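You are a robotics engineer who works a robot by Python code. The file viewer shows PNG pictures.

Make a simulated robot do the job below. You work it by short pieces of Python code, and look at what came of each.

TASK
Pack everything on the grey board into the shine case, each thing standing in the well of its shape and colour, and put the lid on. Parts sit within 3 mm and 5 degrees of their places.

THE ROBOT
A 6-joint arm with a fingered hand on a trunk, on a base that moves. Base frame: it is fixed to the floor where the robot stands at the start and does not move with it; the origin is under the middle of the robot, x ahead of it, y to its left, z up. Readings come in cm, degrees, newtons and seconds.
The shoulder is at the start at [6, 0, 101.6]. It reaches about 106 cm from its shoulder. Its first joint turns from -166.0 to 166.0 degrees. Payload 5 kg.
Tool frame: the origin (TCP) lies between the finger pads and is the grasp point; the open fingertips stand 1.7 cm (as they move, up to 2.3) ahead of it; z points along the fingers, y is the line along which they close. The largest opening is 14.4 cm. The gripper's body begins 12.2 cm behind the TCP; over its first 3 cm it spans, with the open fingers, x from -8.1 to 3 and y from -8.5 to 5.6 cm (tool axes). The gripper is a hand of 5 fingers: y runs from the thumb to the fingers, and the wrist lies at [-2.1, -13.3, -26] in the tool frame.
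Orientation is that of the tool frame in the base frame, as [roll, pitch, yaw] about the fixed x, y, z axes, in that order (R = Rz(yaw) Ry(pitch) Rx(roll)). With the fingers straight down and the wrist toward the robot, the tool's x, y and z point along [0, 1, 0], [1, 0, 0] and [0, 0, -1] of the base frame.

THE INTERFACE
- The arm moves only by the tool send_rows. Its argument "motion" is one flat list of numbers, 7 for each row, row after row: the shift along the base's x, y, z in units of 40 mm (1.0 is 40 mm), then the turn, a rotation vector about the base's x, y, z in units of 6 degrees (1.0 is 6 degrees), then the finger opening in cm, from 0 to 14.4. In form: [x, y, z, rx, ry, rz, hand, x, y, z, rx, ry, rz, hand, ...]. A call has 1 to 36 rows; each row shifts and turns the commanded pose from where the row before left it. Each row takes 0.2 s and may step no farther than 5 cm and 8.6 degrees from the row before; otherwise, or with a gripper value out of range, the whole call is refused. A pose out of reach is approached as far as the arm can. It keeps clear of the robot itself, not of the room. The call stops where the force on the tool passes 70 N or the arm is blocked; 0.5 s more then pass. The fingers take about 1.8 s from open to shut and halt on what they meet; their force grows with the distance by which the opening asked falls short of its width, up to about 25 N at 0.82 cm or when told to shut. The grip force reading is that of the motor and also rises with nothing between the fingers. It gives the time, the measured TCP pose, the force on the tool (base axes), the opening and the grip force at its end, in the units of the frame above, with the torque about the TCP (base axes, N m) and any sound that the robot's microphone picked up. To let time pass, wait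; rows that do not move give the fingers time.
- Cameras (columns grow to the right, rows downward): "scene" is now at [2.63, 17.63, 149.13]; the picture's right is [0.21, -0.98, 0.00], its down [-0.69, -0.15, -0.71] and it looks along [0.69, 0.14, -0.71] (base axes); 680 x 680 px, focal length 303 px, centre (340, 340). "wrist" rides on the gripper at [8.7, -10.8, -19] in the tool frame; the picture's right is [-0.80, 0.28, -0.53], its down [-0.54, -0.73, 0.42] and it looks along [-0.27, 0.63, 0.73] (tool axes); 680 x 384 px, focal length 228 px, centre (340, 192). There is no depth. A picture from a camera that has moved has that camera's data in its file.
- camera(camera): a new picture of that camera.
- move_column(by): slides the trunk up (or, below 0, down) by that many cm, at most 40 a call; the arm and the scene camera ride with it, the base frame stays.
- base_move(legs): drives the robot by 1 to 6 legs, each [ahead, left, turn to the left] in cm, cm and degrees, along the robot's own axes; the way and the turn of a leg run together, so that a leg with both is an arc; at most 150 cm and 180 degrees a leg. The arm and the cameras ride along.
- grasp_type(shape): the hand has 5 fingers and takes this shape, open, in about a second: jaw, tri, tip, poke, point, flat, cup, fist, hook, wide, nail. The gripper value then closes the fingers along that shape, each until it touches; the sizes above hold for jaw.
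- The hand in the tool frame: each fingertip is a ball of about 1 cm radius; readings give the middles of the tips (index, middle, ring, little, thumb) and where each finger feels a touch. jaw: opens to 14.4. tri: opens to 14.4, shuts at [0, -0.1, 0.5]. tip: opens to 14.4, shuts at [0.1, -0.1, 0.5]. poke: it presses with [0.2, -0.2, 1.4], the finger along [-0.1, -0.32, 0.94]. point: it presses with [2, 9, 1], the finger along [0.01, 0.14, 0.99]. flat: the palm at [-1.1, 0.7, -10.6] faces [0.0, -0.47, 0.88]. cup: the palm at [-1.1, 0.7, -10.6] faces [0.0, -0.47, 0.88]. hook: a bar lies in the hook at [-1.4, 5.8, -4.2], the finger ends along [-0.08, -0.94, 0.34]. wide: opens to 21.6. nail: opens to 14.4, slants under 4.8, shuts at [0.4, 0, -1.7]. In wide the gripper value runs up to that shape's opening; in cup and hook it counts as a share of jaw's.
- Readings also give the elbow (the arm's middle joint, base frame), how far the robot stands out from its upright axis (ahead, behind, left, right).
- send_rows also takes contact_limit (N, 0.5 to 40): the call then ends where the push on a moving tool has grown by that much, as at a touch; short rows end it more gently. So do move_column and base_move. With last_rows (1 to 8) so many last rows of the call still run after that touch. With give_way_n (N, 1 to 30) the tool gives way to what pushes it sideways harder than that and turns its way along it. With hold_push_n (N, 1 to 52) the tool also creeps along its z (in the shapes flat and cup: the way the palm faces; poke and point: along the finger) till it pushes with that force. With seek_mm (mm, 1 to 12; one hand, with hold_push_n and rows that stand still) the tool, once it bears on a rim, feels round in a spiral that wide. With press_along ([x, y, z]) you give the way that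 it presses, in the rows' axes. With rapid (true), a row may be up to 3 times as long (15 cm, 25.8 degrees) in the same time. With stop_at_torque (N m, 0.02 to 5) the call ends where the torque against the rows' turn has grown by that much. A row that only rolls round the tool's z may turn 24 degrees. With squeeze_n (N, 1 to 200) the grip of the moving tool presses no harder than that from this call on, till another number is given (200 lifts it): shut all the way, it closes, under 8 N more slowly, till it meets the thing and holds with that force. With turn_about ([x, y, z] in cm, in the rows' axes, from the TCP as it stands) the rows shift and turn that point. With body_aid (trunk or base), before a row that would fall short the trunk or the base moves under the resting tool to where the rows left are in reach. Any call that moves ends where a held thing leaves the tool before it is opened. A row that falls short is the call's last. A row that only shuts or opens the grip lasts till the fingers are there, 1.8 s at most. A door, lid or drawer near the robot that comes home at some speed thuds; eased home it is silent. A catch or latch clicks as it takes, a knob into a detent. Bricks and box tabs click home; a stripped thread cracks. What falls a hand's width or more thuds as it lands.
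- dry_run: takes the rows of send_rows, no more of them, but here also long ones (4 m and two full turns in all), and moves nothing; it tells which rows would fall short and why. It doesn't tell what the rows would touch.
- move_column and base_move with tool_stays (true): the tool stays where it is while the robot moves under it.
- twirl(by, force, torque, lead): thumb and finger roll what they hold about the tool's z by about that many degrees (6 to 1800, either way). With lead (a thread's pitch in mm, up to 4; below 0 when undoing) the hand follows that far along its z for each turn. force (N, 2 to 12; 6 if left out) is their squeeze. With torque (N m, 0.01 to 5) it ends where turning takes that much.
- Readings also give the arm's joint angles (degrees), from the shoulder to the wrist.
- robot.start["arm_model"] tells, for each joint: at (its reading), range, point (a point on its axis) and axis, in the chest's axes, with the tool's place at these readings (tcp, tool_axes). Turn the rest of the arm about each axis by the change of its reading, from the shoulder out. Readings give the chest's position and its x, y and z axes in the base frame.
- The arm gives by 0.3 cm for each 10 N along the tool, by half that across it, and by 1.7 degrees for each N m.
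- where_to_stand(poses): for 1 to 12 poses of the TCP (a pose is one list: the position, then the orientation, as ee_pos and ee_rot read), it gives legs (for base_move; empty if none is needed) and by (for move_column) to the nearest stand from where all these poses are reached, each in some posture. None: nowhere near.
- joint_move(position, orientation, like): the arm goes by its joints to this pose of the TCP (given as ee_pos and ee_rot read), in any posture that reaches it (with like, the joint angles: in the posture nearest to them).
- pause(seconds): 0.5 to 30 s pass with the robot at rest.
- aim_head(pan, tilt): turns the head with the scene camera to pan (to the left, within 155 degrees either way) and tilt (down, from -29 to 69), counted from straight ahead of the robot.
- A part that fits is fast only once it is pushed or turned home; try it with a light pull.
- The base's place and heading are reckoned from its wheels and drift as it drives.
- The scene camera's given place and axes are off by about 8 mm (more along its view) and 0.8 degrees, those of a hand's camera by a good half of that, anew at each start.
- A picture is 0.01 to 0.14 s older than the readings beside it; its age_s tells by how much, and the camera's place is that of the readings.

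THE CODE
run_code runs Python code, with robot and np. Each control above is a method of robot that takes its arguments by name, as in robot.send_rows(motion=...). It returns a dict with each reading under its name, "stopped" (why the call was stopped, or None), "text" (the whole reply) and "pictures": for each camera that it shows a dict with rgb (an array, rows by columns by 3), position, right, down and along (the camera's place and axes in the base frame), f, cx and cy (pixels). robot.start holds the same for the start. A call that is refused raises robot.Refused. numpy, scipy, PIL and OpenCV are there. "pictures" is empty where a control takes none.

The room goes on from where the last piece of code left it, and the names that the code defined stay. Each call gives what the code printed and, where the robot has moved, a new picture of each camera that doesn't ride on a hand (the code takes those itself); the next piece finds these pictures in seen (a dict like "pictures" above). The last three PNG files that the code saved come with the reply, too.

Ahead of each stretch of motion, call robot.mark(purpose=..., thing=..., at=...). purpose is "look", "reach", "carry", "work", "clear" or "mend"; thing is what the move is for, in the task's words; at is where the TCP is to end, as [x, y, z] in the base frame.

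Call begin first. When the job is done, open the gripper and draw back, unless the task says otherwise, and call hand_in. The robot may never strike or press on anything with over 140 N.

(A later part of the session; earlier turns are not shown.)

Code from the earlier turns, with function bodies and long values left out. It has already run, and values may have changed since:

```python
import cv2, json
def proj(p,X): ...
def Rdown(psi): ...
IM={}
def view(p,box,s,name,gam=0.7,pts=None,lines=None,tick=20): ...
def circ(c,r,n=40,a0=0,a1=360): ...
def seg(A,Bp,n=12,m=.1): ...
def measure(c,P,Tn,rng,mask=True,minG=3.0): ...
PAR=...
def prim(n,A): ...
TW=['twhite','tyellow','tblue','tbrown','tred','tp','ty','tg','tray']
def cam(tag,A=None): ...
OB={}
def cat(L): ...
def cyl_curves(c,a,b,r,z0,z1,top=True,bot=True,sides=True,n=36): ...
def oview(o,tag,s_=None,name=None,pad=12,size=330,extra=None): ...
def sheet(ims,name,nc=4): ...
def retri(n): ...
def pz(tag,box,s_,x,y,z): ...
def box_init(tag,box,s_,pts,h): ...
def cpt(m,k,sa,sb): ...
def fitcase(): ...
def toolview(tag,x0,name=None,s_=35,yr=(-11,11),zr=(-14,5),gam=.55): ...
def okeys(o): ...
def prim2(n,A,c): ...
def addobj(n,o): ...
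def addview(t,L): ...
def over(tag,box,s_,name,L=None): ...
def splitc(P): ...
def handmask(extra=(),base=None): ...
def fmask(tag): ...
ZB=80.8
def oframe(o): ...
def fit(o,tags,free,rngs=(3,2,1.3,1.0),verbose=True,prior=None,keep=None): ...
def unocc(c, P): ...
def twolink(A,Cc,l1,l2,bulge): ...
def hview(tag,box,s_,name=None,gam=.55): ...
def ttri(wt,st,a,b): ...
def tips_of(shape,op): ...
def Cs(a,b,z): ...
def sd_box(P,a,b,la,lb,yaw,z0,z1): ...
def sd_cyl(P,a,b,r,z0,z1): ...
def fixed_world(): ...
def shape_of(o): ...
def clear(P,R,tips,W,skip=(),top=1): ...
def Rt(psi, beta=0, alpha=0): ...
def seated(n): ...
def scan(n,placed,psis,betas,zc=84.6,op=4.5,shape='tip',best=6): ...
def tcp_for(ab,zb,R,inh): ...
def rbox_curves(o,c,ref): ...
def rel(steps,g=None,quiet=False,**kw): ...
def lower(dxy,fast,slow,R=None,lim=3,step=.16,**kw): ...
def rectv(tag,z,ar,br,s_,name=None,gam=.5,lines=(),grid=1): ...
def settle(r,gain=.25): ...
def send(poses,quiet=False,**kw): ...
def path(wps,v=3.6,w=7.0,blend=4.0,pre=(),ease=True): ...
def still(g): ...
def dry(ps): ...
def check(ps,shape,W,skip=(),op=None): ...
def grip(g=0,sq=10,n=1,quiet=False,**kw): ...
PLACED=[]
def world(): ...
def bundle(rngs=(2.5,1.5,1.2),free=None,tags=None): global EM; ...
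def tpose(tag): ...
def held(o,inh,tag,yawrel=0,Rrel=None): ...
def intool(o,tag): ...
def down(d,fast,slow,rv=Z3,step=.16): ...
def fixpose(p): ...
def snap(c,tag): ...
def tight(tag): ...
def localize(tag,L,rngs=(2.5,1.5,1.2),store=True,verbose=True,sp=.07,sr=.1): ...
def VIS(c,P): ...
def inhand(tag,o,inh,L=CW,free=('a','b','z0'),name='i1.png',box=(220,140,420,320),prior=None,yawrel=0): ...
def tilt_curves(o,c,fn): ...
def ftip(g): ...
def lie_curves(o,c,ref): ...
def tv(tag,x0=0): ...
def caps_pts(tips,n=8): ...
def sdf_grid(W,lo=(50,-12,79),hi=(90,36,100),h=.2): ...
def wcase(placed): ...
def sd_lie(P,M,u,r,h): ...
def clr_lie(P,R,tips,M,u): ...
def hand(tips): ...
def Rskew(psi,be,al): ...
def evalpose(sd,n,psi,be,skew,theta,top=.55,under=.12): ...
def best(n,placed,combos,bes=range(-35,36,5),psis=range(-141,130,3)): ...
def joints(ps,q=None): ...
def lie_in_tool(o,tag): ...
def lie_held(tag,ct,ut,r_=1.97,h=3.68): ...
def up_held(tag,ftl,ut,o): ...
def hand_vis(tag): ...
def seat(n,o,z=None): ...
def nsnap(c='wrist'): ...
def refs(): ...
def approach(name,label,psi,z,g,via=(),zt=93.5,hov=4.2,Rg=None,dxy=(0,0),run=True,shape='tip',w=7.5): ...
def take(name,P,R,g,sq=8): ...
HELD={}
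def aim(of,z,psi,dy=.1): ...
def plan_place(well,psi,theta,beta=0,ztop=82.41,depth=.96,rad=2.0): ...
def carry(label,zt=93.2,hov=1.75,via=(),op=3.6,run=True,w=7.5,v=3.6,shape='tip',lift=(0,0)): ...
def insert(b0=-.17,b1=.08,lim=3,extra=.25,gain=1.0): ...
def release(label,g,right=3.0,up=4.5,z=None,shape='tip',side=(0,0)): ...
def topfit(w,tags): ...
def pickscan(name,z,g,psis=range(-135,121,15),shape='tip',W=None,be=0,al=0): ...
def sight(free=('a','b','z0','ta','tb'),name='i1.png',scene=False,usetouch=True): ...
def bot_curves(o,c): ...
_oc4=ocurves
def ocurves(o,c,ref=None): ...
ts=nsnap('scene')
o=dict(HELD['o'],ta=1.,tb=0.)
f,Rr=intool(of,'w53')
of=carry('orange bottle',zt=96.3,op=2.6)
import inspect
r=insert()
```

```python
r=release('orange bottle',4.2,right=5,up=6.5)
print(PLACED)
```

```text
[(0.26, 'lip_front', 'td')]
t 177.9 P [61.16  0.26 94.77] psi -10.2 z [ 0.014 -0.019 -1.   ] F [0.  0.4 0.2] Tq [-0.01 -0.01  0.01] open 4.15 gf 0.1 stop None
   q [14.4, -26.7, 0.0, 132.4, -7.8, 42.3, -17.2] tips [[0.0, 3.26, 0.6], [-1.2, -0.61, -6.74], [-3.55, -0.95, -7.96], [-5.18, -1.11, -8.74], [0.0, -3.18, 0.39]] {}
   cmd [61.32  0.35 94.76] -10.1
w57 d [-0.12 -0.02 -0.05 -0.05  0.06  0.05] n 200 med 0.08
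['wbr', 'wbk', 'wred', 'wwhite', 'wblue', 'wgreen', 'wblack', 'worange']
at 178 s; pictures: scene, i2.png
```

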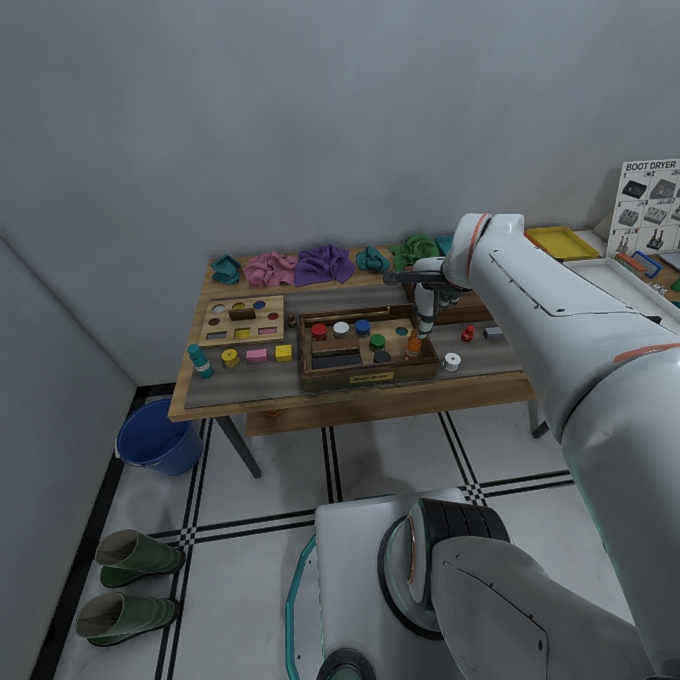

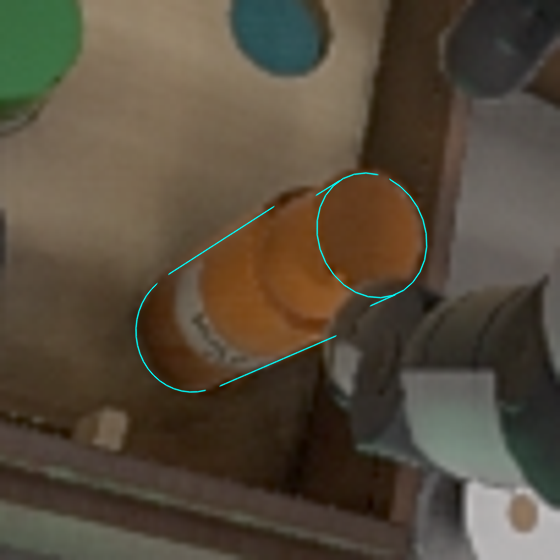

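```python
o=OB['bteal'];print(o)
o.update(r=1.57,h=9.72,z0=ZB,h1=7.3,r2=1.29)
print(pickscan('bteal',87.7,4.5))
W=world()
for psi in range(-60,61,10):
    for th in(5,-5):
        R=Rskew(psi,0,th);y=Rdown(psi)[:,1];P=np.r_[PAR['wteal'][:2],88.4]+y*np.sin(np.radians(th))*6.9
        print(psi,th,clear(P,R,tips_of('tip',3.0),W,top=2),clear(np.r_[PAR['wteal'][:2],88.3],Rdown(psi),tips_of('tip',4.2),W,top=2))
```

```text
{'k': 'bot', 'a': 63.600292705671805, 'b': 50.48961384141941, 'r': 1.5605210636138271, 'r2': 1.286127637710855, 'h': 9.686992923345395, 'h1': 7.3, 'z0': 80.78}
[(-135, 4.58, 'syellow'), (-120, 3.91, 'syellow'), (-105, 3.3, 'syellow'), (-90, 2.84, 'syellow'), (-75, 2.58, 'syellow'), (-60, 2.51, 'syellow'), (-45, 2.62, 'syellow'), (-30, 2.93, 'syellow'), (-15, 3.43, 'syellow'), (0, 4.06, 'syellow'), (15, 4.74, 'syellow'), (30, 5.42, 'syellow'), (45, 4.74, 'syellow'), (60, 4.05, 'syellow'), (75, 3.44, 'syellow'), (90, 2.99, 'syellow'), (105, 2.74, 'syellow'), (120, 2.67, 'syellow')]
-60 5 [(-0.51, 'lip_right', 'f0d'), (0.03, 'wall_right', 'f0d')] [(-0.47, 'lip_right', 'f0d'), (0.08, 'wall_right', 'f0d')]
-60 -5 [(0.59, 'lip_right', 'f0d'), (1.02, 'wall_right', 'f0d')] [(-0.47, 'lip_right', 'f0d'), (0.08, 'wall_right', 'f0d')]
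-50 5 [(-0.21, 'lip_right', 'f0d'), (0.26, 'wall_right', 'f0d')] [(-0.17, 'lip_right', 'f0d'), (0.29, 'wall_right', 'f0d')]
-50 -5 [(0.8, 'lip_right', 'f0d'), (1.18, 'wall_right', 'f0d')] [(-0.17, 'lip_right', 'f0d'), (0.29, 'wall_right', 'f0d')]
-40 5 [(0.18, 'lip_right', 'f0d'), (0.58, 'wall_right', 'f0d')] [(0.22, 'lip_right', 'f0d'), (0.6, 'wall_right', 'f0d')]
-40 -5 [(1.07, 'lip_right', 'f0d'), (1.4, 'wall_right', 'f0d')] [(0.22, 'lip_right', 'f0d'), (0.6, 'wall_right', 'f0d')]
-30 5 [(0.36, 'lip_back', 'f0d'), (0.67, 'lip_right', 'f0d')] [(0.46, 'lip_back', 'f0d'), (0.7, 'lip_right', 'f0d')]
-30 -5 [(1.37, 'lip_right', 'f0d'), (1.56, 'lip_back', 'f0d')] [(0.46, 'lip_back', 'f0d'), (0.7, 'lip_right', 'f0d')]
-20 5 [(0.15, 'lip_back', 'f0d'), (0.74, 'wall_back', 'f0d')] [(0.23, 'lip_back', 'f0d'), (0.78, 'wall_back', 'f0d')]
-20 -5 [(1.41, 'lip_back', 'f0d'), (1.63, 'worange', 'tp')] [(0.23, 'lip_back', 'f0d'), (0.78, 'wall_back', 'f0d')]
-10 5 [(0.03, 'lip_back', 'f0d'), (0.63, 'wall_back', 'f0d')] [(0.11, 'lip_back', 'f0d'), (0.67, 'wall_back', 'f0d')]
-10 -5 [(0.99, 'worange', 'tp'), (1.31, 'lip_back', 'f0d')] [(0.11, 'lip_back', 'f0d'), (0.67, 'wall_back', 'f0d')]
0 5 [(-0.01, 'lip_back', 'f0d'), (0.59, 'wall_back', 'f0d')] [(0.07, 'lip_back', 'f0d'), (0.63, 'wall_back', 'f0d')]
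0 -5 [(0.69, 'worange', 'tp'), (1.29, 'lip_back', 'f0d')] [(0.07, 'lip_back', 'f0d'), (0.63, 'wall_back', 'f0d')]
10 5 [(0.04, 'lip_back', 'f0d'), (0.63, 'wall_back', 'f0d')] [(0.12, 'lip_back', 'f0d'), (0.67, 'wall_back', 'f0d')]
10 -5 [(0.83, 'worange', 'tp'), (1.33, 'lip_back', 'f0d')] [(0.12, 'lip_back', 'f0d'), (0.67, 'wall_back', 'f0d')]
20 5 [(0.18, 'lip_back', 'f0d'), (0.67, 'stop_back', 'f0d')] [(0.26, 'lip_back', 'f0d'), (0.74, 'stop_back', 'f0d')]
20 -5 [(1.24, 'lip_right', 'td'), (1.36, 'worange', 'tp')] [(0.26, 'lip_back', 'f0d'), (0.74, 'stop_back', 'f0d')]
30 5 [(0.29, 'stop_back', 'f0d'), (0.41, 'lip_back', 'f0d')] [(0.39, 'stop_back', 'f0d'), (0.5, 'lip_back', 'f0d')]
30 -5 [(0.69, 'lip_right', 'td'), (1.0, 'wall_right', 'td')] [(0.39, 'stop_back', 'f0d'), (0.5, 'lip_back', 'f0d')]
40 5 [(0.31, 'stop_back', 'f0d'), (0.76, 'lip_back', 'f0d')] [(0.24, 'lip_right', 'td'), (0.4, 'stop_back', 'f0d')]
40 -5 [(0.22, 'lip_right', 'td'), (0.61, 'wall_right', 'td')] [(0.24, 'lip_right', 'td'), (0.4, 'stop_back', 'f0d')]
50 5 [(0.71, 'stop_back', 'f0d'), (0.79, 'lip_right', 'td')] [(-0.16, 'lip_right', 'td'), (0.39, 'wall_right', 'td')]
50 -5 [(-0.16, 'lip_right', 'td'), (0.31, 'wall_right', 'td')] [(-0.16, 'lip_right', 'td'), (0.39, 'wall_right', 'td')]
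60 5 [(0.58, 'lip_right', 'td'), (1.08, 'wall_right', 'td')] [(-0.48, 'lip_right', 'td'), (0.22, 'wall_right', 'td')]
60 -5 [(-0.47, 'lip_right', 'td'), (0.12, 'wall_right', 'td')] [(-0.48, 'lip_right', 'td'), (0.22, 'wall_right', 'td')]
at 178 s; pictures: none, as the robot has not moved
```

```python
ps=approach('bteal','teal bottle',15,87.85,4.6,zt=96.0,hov=6,run=False)
print(joints(ps)[-1] if hasattr(joints(ps),'__len__') else joints(ps))
of=approach('bteal','teal bottle',15,87.85,4.6,zt=96.0,hov=6)
```

```text
16 [(2.08, 'bteal', 'f0d'), (2.72, 'worange', 'f0d'), (6.71, 'lip_left', 'f0d'), (7.01, 'lip_front', 'td'), (10.92, 'pink', 'f0d')] ['every row is in reach'] at grip [(0.84, 'bteal', 'f0d'), (4.84, 'syellow', 'f0d'), (5.2, 'board', 'f0d')]
[-50.   7. 101. -43.  51.  38.   0.]
16 [(2.08, 'bteal', 'f0d'), (2.72, 'worange', 'f0d'), (6.71, 'lip_left', 'f0d'), (7.01, 'lip_front', 'td'), (10.92, 'pink', 'f0d')] ['every row is in reach'] at grip [(0.84, 'bteal', 'f0d'), (4.84, 'syellow', 'f0d'), (5.2, 'board', 'f0d')]
t 182.3 P [63.57 50.47 93.92] psi 14.8 z [-0.003 -0.001 -1.   ] F [-1.  -0.4 -0.3] Tq [-0.02  0.05 -0.01] open 4.76 gf 0.1 stop None
   q [-49.7, 6.9, 0.0, 101.4, -43.0, 51.3, 37.9] tips [[0.1, 3.21, 0.49], [-1.2, -0.61, -6.74], [-3.55, -0.95, -7.96], [-5.18, -1.11, -8.74], [0.02, -3.37, 0.35]] {}
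   cmd [63.59 50.48 93.87] 15.0
w58 d [-0.   -0.04 -0.01 -0.02  0.   -0.03] n 46 med 0.16
{'k': 'bot', 'a': 63.56, 'b': 50.46, 'r': 1.57, 'r2': 1.29, 'h': 9.72, 'h1': 7.3, 'z0': 80.8} n 77 med 0.11 sd [0.01 0.01]
moved by [-0.04 -0.03]
at 182 s; pictures: scene, i1.png
```

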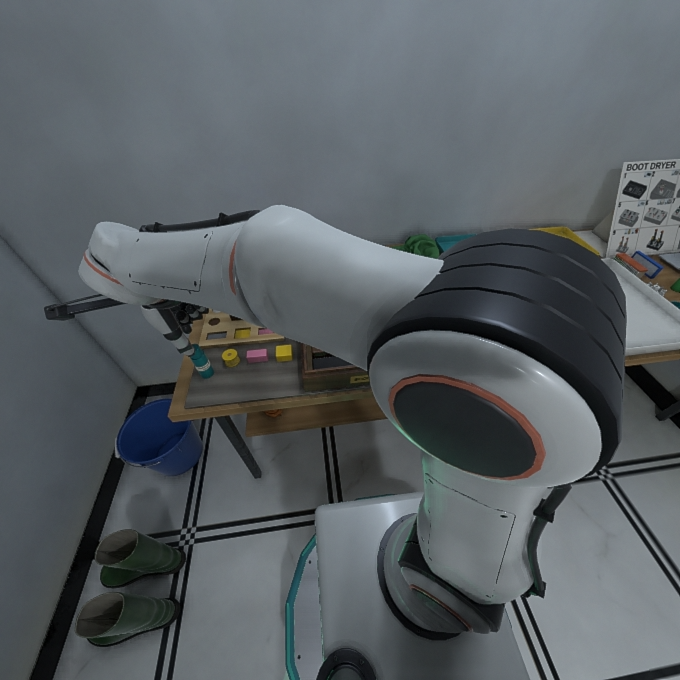

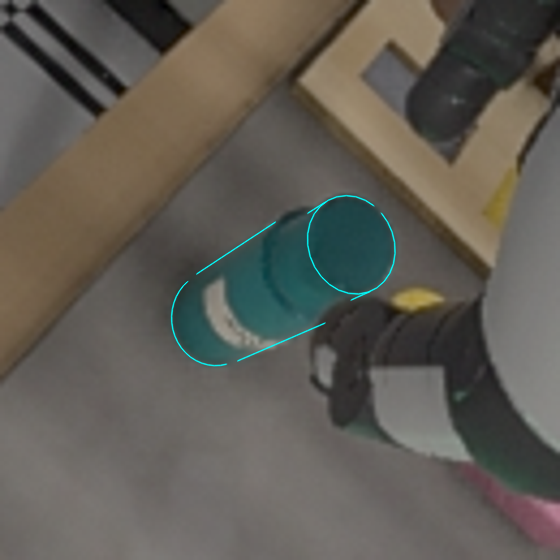

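```python
of=take('bteal',aim(of,87.85,15),Rdown(15),4.6,10)
plan_place('wteal',-28,5,rad=1.6)
ps=carry('teal bottle',zt=96.5,run=False,op=2.6)
print(np.array([p for p,R,g in ps]).round(1))
```

```text
t 185.3 P [63.56 50.57 87.85] psi 14.8 z [-0.005 -0.001 -1.   ] F [0.1 0.1 1. ] Tq [-0.01 -0.02  0.04] open 3.0 gf 10.1 stop None
   q [-49.7, 9.8, 0.0, 106.7, -45.7, 43.2, 46.8] tips [[-0.09, 2.5, 0.52], [-1.28, -0.58, -7.51], [-3.48, -0.94, -8.47], [-5.03, -1.08, -9.44], [-0.03, -2.31, 0.42]] {'touch': [[0.08, 1.81, 0.52], None, None, None, [-0.18, -1.39, 0.45]]}
   cmd [63.62 50.52 87.85] 14.9
w59 d [ 0.   -0.06  0.   -0.01 -0.   -0.04] n 23 med 0.11
{'k': 'bot', 'a': 63.74, 'b': 50.36, 'r': 1.57, 'r2': 1.29, 'h': 9.72, 'h1': 7.3, 'z0': 80.8} n 50 med 0.14 sd [0.02 0.02]
in hand [-0.17  0.07  7.01] [ 0.001 -0.005 -1.   ]
touch middle [-0.05  0.21  0.48] width 3.20
20 [(1.58, 'lip_back', 'f0d'), (5.29, 'syellow', 'f0d'), (6.47, 'worange', 'td'), (7.07, 'lip_left', 'f0d'), (7.2, 'stop_back', 'f0d')] thing (1.75, 'lip_right') ['every row is in reach'] at the end [(0.39, 'lip_back', 'f0d'), (0.97, 'wall_back', 'f0d'), (1.0, 'lip_right', 'f0d')]
[[63.6 50.5 89.7]
 [63.6 50.5 93.1]
 [63.7 49.9 95.9]
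 [64.1 47.1 96.5]
 [64.6 43.7 96.5]
 [65.1 40.3 96.5]
 [65.6 37.  96.5]
 [66.1 33.6 96.5]
 [66.5 30.2 96.5]
 [67.  26.8 96.5]
 [67.5 23.5 96.5]
 [68.  20.1 96.5]
 [68.5 16.7 96.5]
 [69.  13.3 96.5]
 [69.5  9.9 96.5]
 [69.9  6.6 96.5]
 [70.4  3.2 96.5]
 [70.8  0.8 95.1]
 [71.   0.  91.9]
 [70.9  0.1 90.3]]
at 185 s; pictures: scene, i2.png
```

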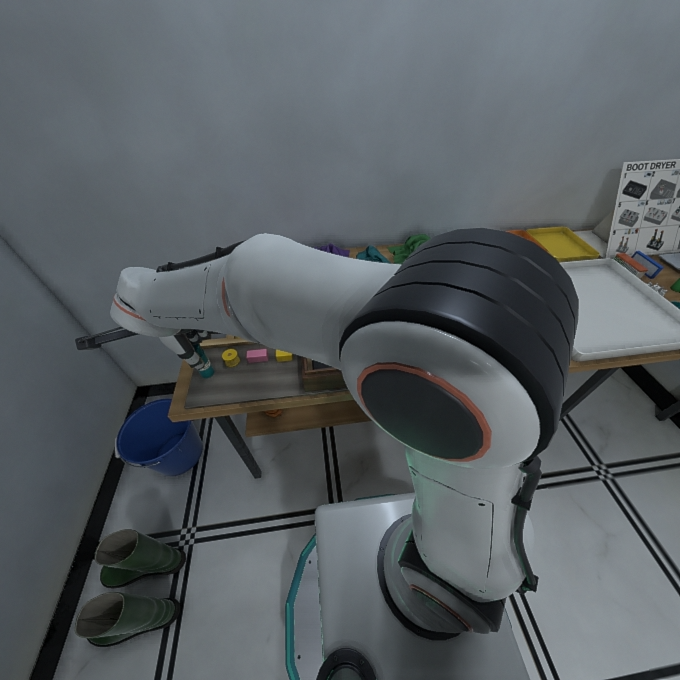

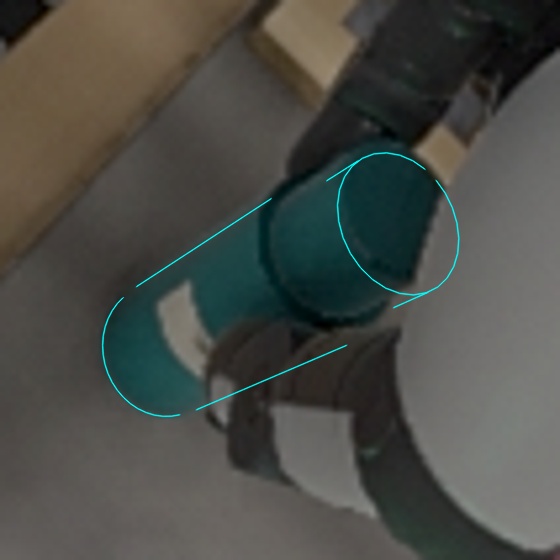

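```python
of=carry('teal bottle',zt=96.5,op=2.6)
```

```text
20 [(1.58, 'lip_back', 'f0d'), (5.29, 'syellow', 'f0d'), (6.47, 'worange', 'td'), (7.07, 'lip_left', 'f0d'), (7.2, 'stop_back', 'f0d')] thing (1.75, 'lip_right') ['every row is in reach'] at the end [(0.39, 'lip_back', 'f0d'), (0.97, 'wall_back', 'f0d'), (1.0, 'lip_right', 'f0d')]
t 190.4 P [70.91  0.03 90.23] psi -27.7 z [-0.083  0.045 -0.996] F [ 0.9 -0.4 -1.1] Tq [0.01 0.02 0.01] open 3.0 gf 9.8 stop None
   q [6.9, -4.4, 0.0, 117.9, -29.0, 44.1, 20.5] tips [[-0.09, 2.5, 0.52], [-1.13, -0.26, -8.25], [-3.58, -0.74, -9.24], [-5.21, -0.81, -10.05], [-0.03, -2.31, 0.42]] {'touch': [[0.07, 1.82, 0.53], None, None, None, [-0.12, -1.38, 0.32]]}
   cmd [70.88  0.07 90.3 ] -27.9
w60 d [ 0.01  0.04  0.01  0.02 -0.01  0.03] n 74 med 0.13
in hand [-0.07  0.08  6.98] was [-0.17  0.07  7.01] touch dy 0.05 axis [ 0.008  0.018 -1.   ] foot [70.34  0.34 83.34] yaw -42.4 to the well [-0.03 -0.13  0.  ] tool-cmd [ 0.    0.05 -0.01]
at 190 s; pictures: scene, i1.png
```

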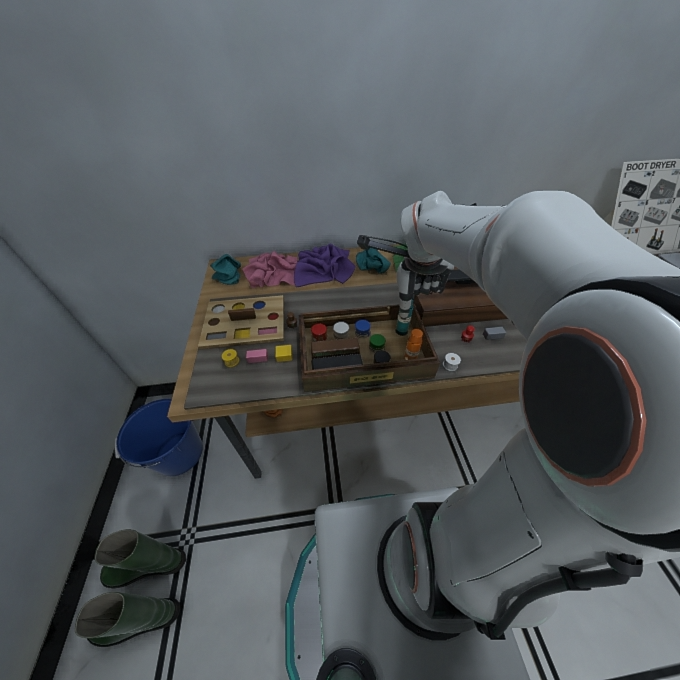

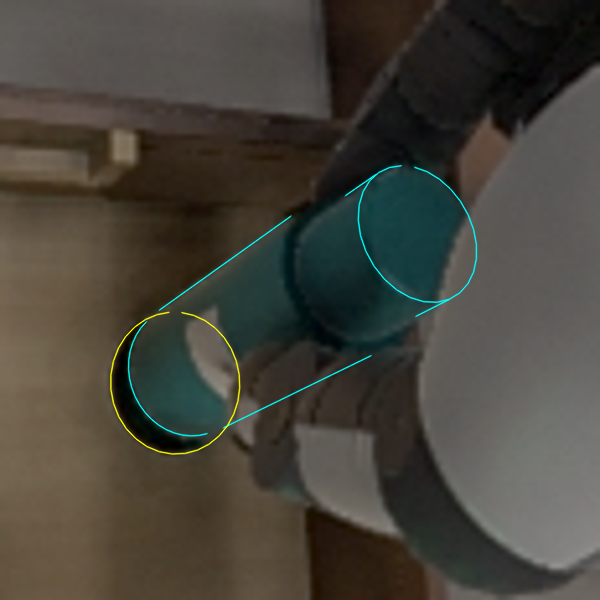

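```python
r=insert()
```

```text
t 192.8 P [70.84 -0.09 88.53] psi -27.7 z [-0.082  0.047 -0.996] F [-0.4  0.1  0.5] Tq [-0.01  0.07  0.04] open 3.0 gf 9.7 stop None
   q [7.1, -3.6, 0.0, 119.5, -29.0, 41.2, 22.3] tips [[-0.09, 2.5, 0.52], [-1.13, -0.26, -8.25], [-3.58, -0.74, -9.24], [-5.21, -0.81, -10.05], [-0.03, -2.31, 0.42]] {'touch': [[0.03, 1.76, 0.55], None, None, None, [-0.11, -1.38, 0.39]]}
   cmd [70.76 -0.03 88.49] -27.9
w61 d [0.01 0.03 0.02 0.02 0.   0.03] n 70 med 0.13
foot [70.27  0.2  81.6 ] well [70.2   0.26] low edge under the rim 0.99 high edge 0.63
at 193 s; pictures: scene, i1.png
```

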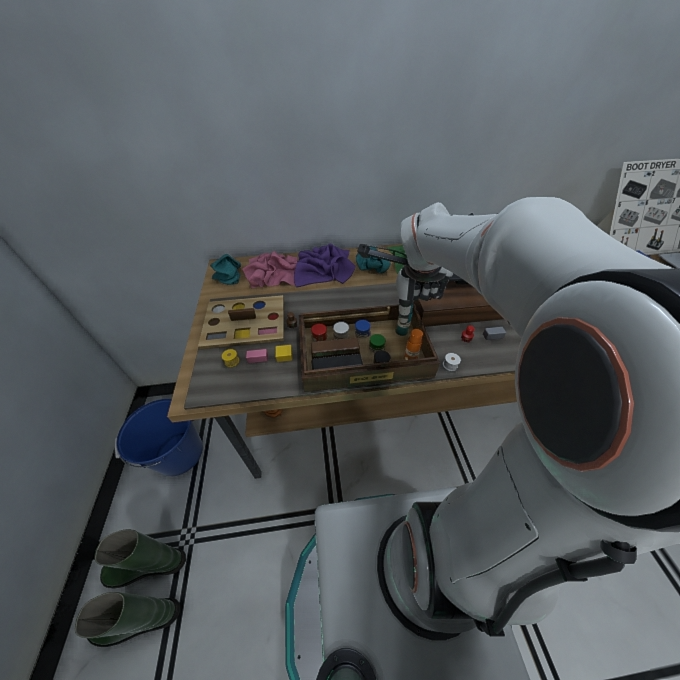

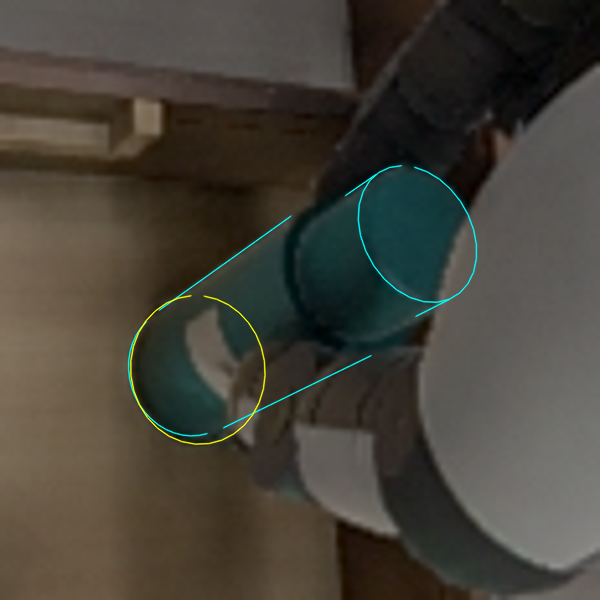

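```python
r=release('teal bottle',4.3,right=5.5,up=6.5)
print(PLACED)
t=nsnap('scene');print(t)
```

```text
[(0.13, 'lip_back', 'f0d'), (3.8, 'worange', 'td')]
t 196.2 P [70.06  0.31 94.9 ] psi -28.0 z [ 0.005  0.009 -1.   ] F [-0.1 -0.5 -0.8] Tq [-0.01  0.01 -0.02] open 4.56 gf 0.0 stop None
   q [5.5, -11.1, 0.0, 119.5, -32.9, 44.8, 24.0] tips [[0.04, 3.22, 0.49], [-1.19, -0.56, -6.78], [-3.58, -1.07, -7.87], [-5.2, -1.12, -8.81], [0.03, -3.15, 0.39]] {}
   cmd [70.12  0.27 94.87] -27.9
w62 d [ 0.08 -0.02 -0.01  0.   -0.04 -0.  ] n 91 med 0.11
['wbr', 'wbk', 'wred', 'wwhite', 'wblue', 'wgreen', 'wblack', 'worange', 'wteal']
s63
at 196 s; pictures: scene, i2.png
```

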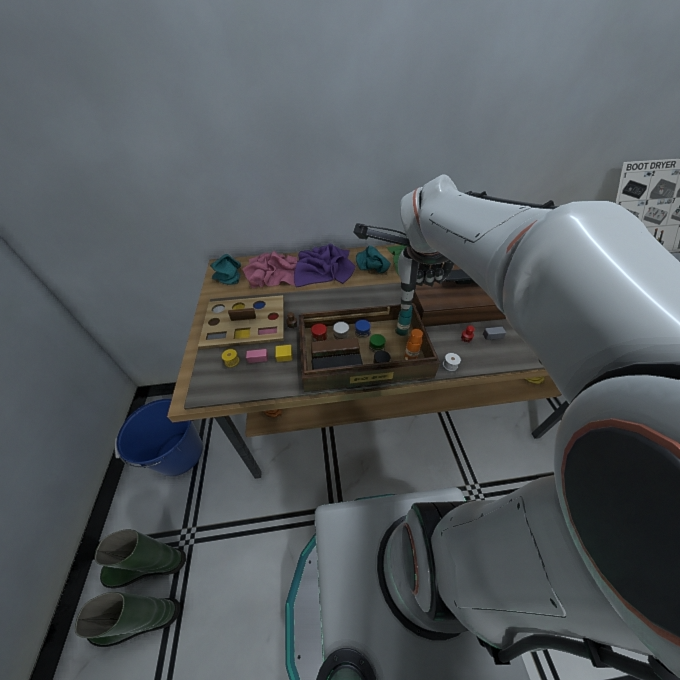

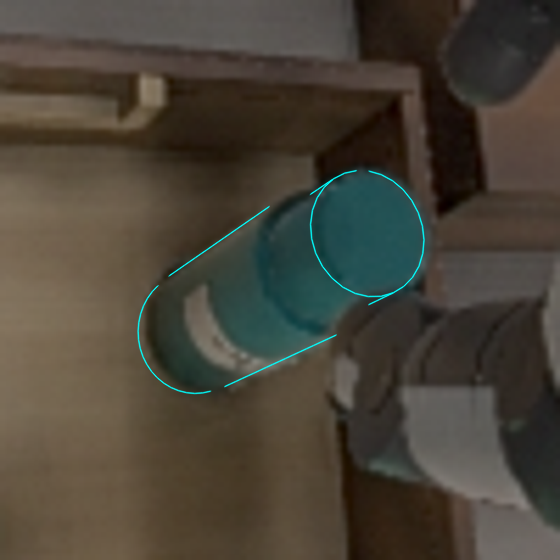

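```python
print({k:np.round(v,2).tolist() for k,v in PAR.items() if not k.startswith('d_')})
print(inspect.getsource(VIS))
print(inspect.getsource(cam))
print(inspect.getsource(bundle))
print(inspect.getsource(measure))
for t in IM:
    c=cam(t)
    if c['cam']=='wrist':
        q=proj(c,np.array([[80.8,42.9,82]]))[0];q2=proj(c,np.array([[82.7,-21.6,87]]))[0]
        v=(np.array([80.8,42.9,82])-c['position']) if 'position' in c else None
        print(t,'tray',q.round(0),'lid',q2.round(0))
print(c.keys())
print(OB)
```

```text
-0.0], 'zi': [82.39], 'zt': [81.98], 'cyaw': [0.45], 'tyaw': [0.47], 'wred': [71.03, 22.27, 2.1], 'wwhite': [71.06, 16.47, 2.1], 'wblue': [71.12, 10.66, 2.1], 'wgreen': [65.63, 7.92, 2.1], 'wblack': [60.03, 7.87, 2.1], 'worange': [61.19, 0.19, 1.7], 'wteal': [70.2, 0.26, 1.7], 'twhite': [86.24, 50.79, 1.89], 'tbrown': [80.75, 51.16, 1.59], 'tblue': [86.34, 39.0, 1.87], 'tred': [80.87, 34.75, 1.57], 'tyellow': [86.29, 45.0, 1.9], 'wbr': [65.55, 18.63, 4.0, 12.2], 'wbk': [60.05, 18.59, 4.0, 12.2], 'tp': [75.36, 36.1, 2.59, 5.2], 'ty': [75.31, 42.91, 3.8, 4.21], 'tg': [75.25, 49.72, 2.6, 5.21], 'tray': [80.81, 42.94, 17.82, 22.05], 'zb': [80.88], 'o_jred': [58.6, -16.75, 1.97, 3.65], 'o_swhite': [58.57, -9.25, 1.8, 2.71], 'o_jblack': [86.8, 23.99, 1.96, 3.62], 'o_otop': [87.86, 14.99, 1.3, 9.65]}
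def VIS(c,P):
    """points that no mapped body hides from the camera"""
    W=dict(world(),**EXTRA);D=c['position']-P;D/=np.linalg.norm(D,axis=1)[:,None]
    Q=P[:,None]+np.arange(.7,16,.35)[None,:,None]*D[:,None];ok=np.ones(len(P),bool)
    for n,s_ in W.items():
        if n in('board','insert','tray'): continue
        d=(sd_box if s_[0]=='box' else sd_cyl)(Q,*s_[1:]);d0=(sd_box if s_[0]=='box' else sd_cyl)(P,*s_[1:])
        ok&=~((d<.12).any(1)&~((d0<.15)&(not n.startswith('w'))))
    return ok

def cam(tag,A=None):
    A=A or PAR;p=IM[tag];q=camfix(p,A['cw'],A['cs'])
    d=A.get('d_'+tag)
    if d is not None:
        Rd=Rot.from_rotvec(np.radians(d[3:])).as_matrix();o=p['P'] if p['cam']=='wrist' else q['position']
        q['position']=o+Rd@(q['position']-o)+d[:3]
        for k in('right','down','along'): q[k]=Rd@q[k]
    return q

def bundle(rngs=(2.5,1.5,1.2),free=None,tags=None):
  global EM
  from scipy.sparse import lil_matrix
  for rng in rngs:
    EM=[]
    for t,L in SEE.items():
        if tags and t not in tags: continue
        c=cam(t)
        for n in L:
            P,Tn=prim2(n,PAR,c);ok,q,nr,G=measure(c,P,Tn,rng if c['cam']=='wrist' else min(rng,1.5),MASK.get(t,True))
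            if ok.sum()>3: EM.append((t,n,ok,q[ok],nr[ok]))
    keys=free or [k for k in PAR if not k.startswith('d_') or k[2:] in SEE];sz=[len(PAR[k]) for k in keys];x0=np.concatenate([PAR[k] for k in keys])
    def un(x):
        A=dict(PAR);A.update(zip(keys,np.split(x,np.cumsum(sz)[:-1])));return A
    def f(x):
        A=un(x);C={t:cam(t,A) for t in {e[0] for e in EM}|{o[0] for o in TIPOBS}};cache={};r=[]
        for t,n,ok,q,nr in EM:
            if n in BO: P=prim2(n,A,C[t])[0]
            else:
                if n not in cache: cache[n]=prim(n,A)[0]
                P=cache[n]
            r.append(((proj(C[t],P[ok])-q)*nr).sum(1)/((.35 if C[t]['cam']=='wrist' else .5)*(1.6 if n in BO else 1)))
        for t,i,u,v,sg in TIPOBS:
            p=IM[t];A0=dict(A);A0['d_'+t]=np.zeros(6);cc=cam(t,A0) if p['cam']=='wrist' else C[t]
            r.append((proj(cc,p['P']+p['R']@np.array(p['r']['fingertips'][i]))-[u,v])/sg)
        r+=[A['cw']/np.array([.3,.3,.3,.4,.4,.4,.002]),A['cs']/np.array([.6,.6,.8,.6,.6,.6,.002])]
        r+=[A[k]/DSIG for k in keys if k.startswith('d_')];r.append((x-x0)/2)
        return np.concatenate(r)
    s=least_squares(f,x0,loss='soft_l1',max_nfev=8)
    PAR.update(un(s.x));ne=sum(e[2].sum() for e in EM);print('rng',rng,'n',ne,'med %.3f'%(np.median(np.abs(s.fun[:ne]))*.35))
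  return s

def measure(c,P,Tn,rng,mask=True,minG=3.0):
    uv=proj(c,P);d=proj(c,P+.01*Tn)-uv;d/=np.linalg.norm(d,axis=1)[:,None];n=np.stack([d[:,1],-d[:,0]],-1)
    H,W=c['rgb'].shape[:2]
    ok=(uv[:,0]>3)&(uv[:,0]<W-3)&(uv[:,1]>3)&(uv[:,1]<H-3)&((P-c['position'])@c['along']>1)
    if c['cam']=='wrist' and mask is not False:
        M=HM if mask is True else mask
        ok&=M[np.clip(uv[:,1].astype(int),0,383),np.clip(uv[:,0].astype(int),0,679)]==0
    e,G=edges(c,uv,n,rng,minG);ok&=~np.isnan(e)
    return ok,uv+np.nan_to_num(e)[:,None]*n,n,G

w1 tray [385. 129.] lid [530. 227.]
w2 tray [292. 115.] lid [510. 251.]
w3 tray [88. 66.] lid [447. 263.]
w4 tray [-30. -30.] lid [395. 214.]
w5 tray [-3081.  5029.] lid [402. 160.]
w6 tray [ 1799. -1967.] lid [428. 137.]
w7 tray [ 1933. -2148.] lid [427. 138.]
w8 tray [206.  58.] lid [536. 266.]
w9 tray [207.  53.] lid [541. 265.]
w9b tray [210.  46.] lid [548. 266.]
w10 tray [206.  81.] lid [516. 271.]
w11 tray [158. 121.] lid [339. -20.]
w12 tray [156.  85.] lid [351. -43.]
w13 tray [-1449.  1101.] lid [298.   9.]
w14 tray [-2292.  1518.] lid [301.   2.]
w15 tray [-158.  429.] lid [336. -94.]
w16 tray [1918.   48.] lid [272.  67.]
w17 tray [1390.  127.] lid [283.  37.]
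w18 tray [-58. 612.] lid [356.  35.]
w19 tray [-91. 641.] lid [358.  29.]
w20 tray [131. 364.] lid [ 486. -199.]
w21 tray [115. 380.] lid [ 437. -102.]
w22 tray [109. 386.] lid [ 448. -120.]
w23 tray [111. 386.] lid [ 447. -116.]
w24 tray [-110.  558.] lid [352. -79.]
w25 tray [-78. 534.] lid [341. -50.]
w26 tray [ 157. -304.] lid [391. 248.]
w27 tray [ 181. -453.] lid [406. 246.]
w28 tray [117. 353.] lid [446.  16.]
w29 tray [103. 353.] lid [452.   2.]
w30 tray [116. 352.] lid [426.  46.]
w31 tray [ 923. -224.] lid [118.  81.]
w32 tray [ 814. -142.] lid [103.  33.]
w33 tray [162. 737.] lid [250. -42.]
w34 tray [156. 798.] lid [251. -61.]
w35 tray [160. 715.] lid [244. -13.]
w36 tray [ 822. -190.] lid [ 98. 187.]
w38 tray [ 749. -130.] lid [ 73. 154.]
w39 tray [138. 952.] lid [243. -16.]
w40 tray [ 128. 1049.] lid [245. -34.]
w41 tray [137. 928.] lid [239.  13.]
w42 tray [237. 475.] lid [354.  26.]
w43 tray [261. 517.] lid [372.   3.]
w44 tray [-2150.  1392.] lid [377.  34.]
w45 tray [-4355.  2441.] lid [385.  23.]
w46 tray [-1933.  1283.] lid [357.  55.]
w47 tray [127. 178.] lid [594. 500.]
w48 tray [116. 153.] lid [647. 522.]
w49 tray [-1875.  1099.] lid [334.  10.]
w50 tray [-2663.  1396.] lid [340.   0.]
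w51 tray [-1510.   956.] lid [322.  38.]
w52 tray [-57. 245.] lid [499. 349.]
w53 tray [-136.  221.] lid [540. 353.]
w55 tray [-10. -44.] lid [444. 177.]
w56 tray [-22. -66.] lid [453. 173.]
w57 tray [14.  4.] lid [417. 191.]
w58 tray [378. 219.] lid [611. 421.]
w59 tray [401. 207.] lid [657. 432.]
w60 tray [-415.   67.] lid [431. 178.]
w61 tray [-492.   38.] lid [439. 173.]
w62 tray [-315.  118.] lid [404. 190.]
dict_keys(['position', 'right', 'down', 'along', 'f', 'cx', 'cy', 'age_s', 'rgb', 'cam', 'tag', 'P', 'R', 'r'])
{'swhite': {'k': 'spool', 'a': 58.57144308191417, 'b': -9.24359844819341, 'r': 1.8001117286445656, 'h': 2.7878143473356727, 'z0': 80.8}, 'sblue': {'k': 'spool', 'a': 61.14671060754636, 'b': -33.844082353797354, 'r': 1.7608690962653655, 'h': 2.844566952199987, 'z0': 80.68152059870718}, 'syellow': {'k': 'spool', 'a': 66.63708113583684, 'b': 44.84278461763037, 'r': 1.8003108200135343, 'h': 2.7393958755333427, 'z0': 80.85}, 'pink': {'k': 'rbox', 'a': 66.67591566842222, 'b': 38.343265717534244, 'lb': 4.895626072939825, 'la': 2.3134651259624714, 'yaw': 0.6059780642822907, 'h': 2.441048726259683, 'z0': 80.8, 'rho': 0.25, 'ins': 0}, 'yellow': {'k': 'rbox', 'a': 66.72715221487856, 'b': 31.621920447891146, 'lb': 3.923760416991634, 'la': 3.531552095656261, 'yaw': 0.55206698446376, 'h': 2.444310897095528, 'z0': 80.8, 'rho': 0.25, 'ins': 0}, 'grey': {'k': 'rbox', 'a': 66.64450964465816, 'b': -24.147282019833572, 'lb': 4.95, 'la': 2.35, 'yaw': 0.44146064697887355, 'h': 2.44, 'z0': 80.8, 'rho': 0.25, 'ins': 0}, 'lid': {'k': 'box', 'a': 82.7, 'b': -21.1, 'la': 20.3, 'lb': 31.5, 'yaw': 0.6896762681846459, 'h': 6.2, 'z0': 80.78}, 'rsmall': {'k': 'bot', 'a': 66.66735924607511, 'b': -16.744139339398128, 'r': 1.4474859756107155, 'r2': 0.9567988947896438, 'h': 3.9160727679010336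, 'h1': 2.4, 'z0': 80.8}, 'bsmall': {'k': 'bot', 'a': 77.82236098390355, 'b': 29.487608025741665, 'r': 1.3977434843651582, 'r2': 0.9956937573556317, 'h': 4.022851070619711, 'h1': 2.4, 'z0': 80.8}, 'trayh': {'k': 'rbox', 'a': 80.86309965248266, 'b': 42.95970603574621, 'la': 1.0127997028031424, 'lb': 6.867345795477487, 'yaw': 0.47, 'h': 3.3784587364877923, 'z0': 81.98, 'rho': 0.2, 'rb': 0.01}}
at 196 s; pictures: none, as the robot has not moved
```

```python
ims=[]
for t in['w1','w2','w20','w47']:
    c=cam(t);L=[proj(c,l) for n in TW+['tray'] for l in splitc(prim(n,PAR)[0])];A=np.concatenate(L);m=(A.min(0)+A.max(0))/2;h=int(min(150,(A.max(0)-A.min(0)).max()/2+8))
    box=(int(m[0])-h,int(m[1])-h,int(m[0])+h,int(m[1])+h)
    ims.append(cv2.resize(view(c,box,800/(2*h),None,tick=0,gam=.6),(800,800)))
sheet(ims,'a.png',2)
view(cam('w62'),(0,0,680,384),2.3,'b.png',gam=.55,tick=0);print(TW)
```

```text
['twhite', 'tyellow', 'tblue', 'tbrown', 'tred', 'tp', 'ty', 'tg', 'tray']
at 196 s; pictures: a.png, b.png
```

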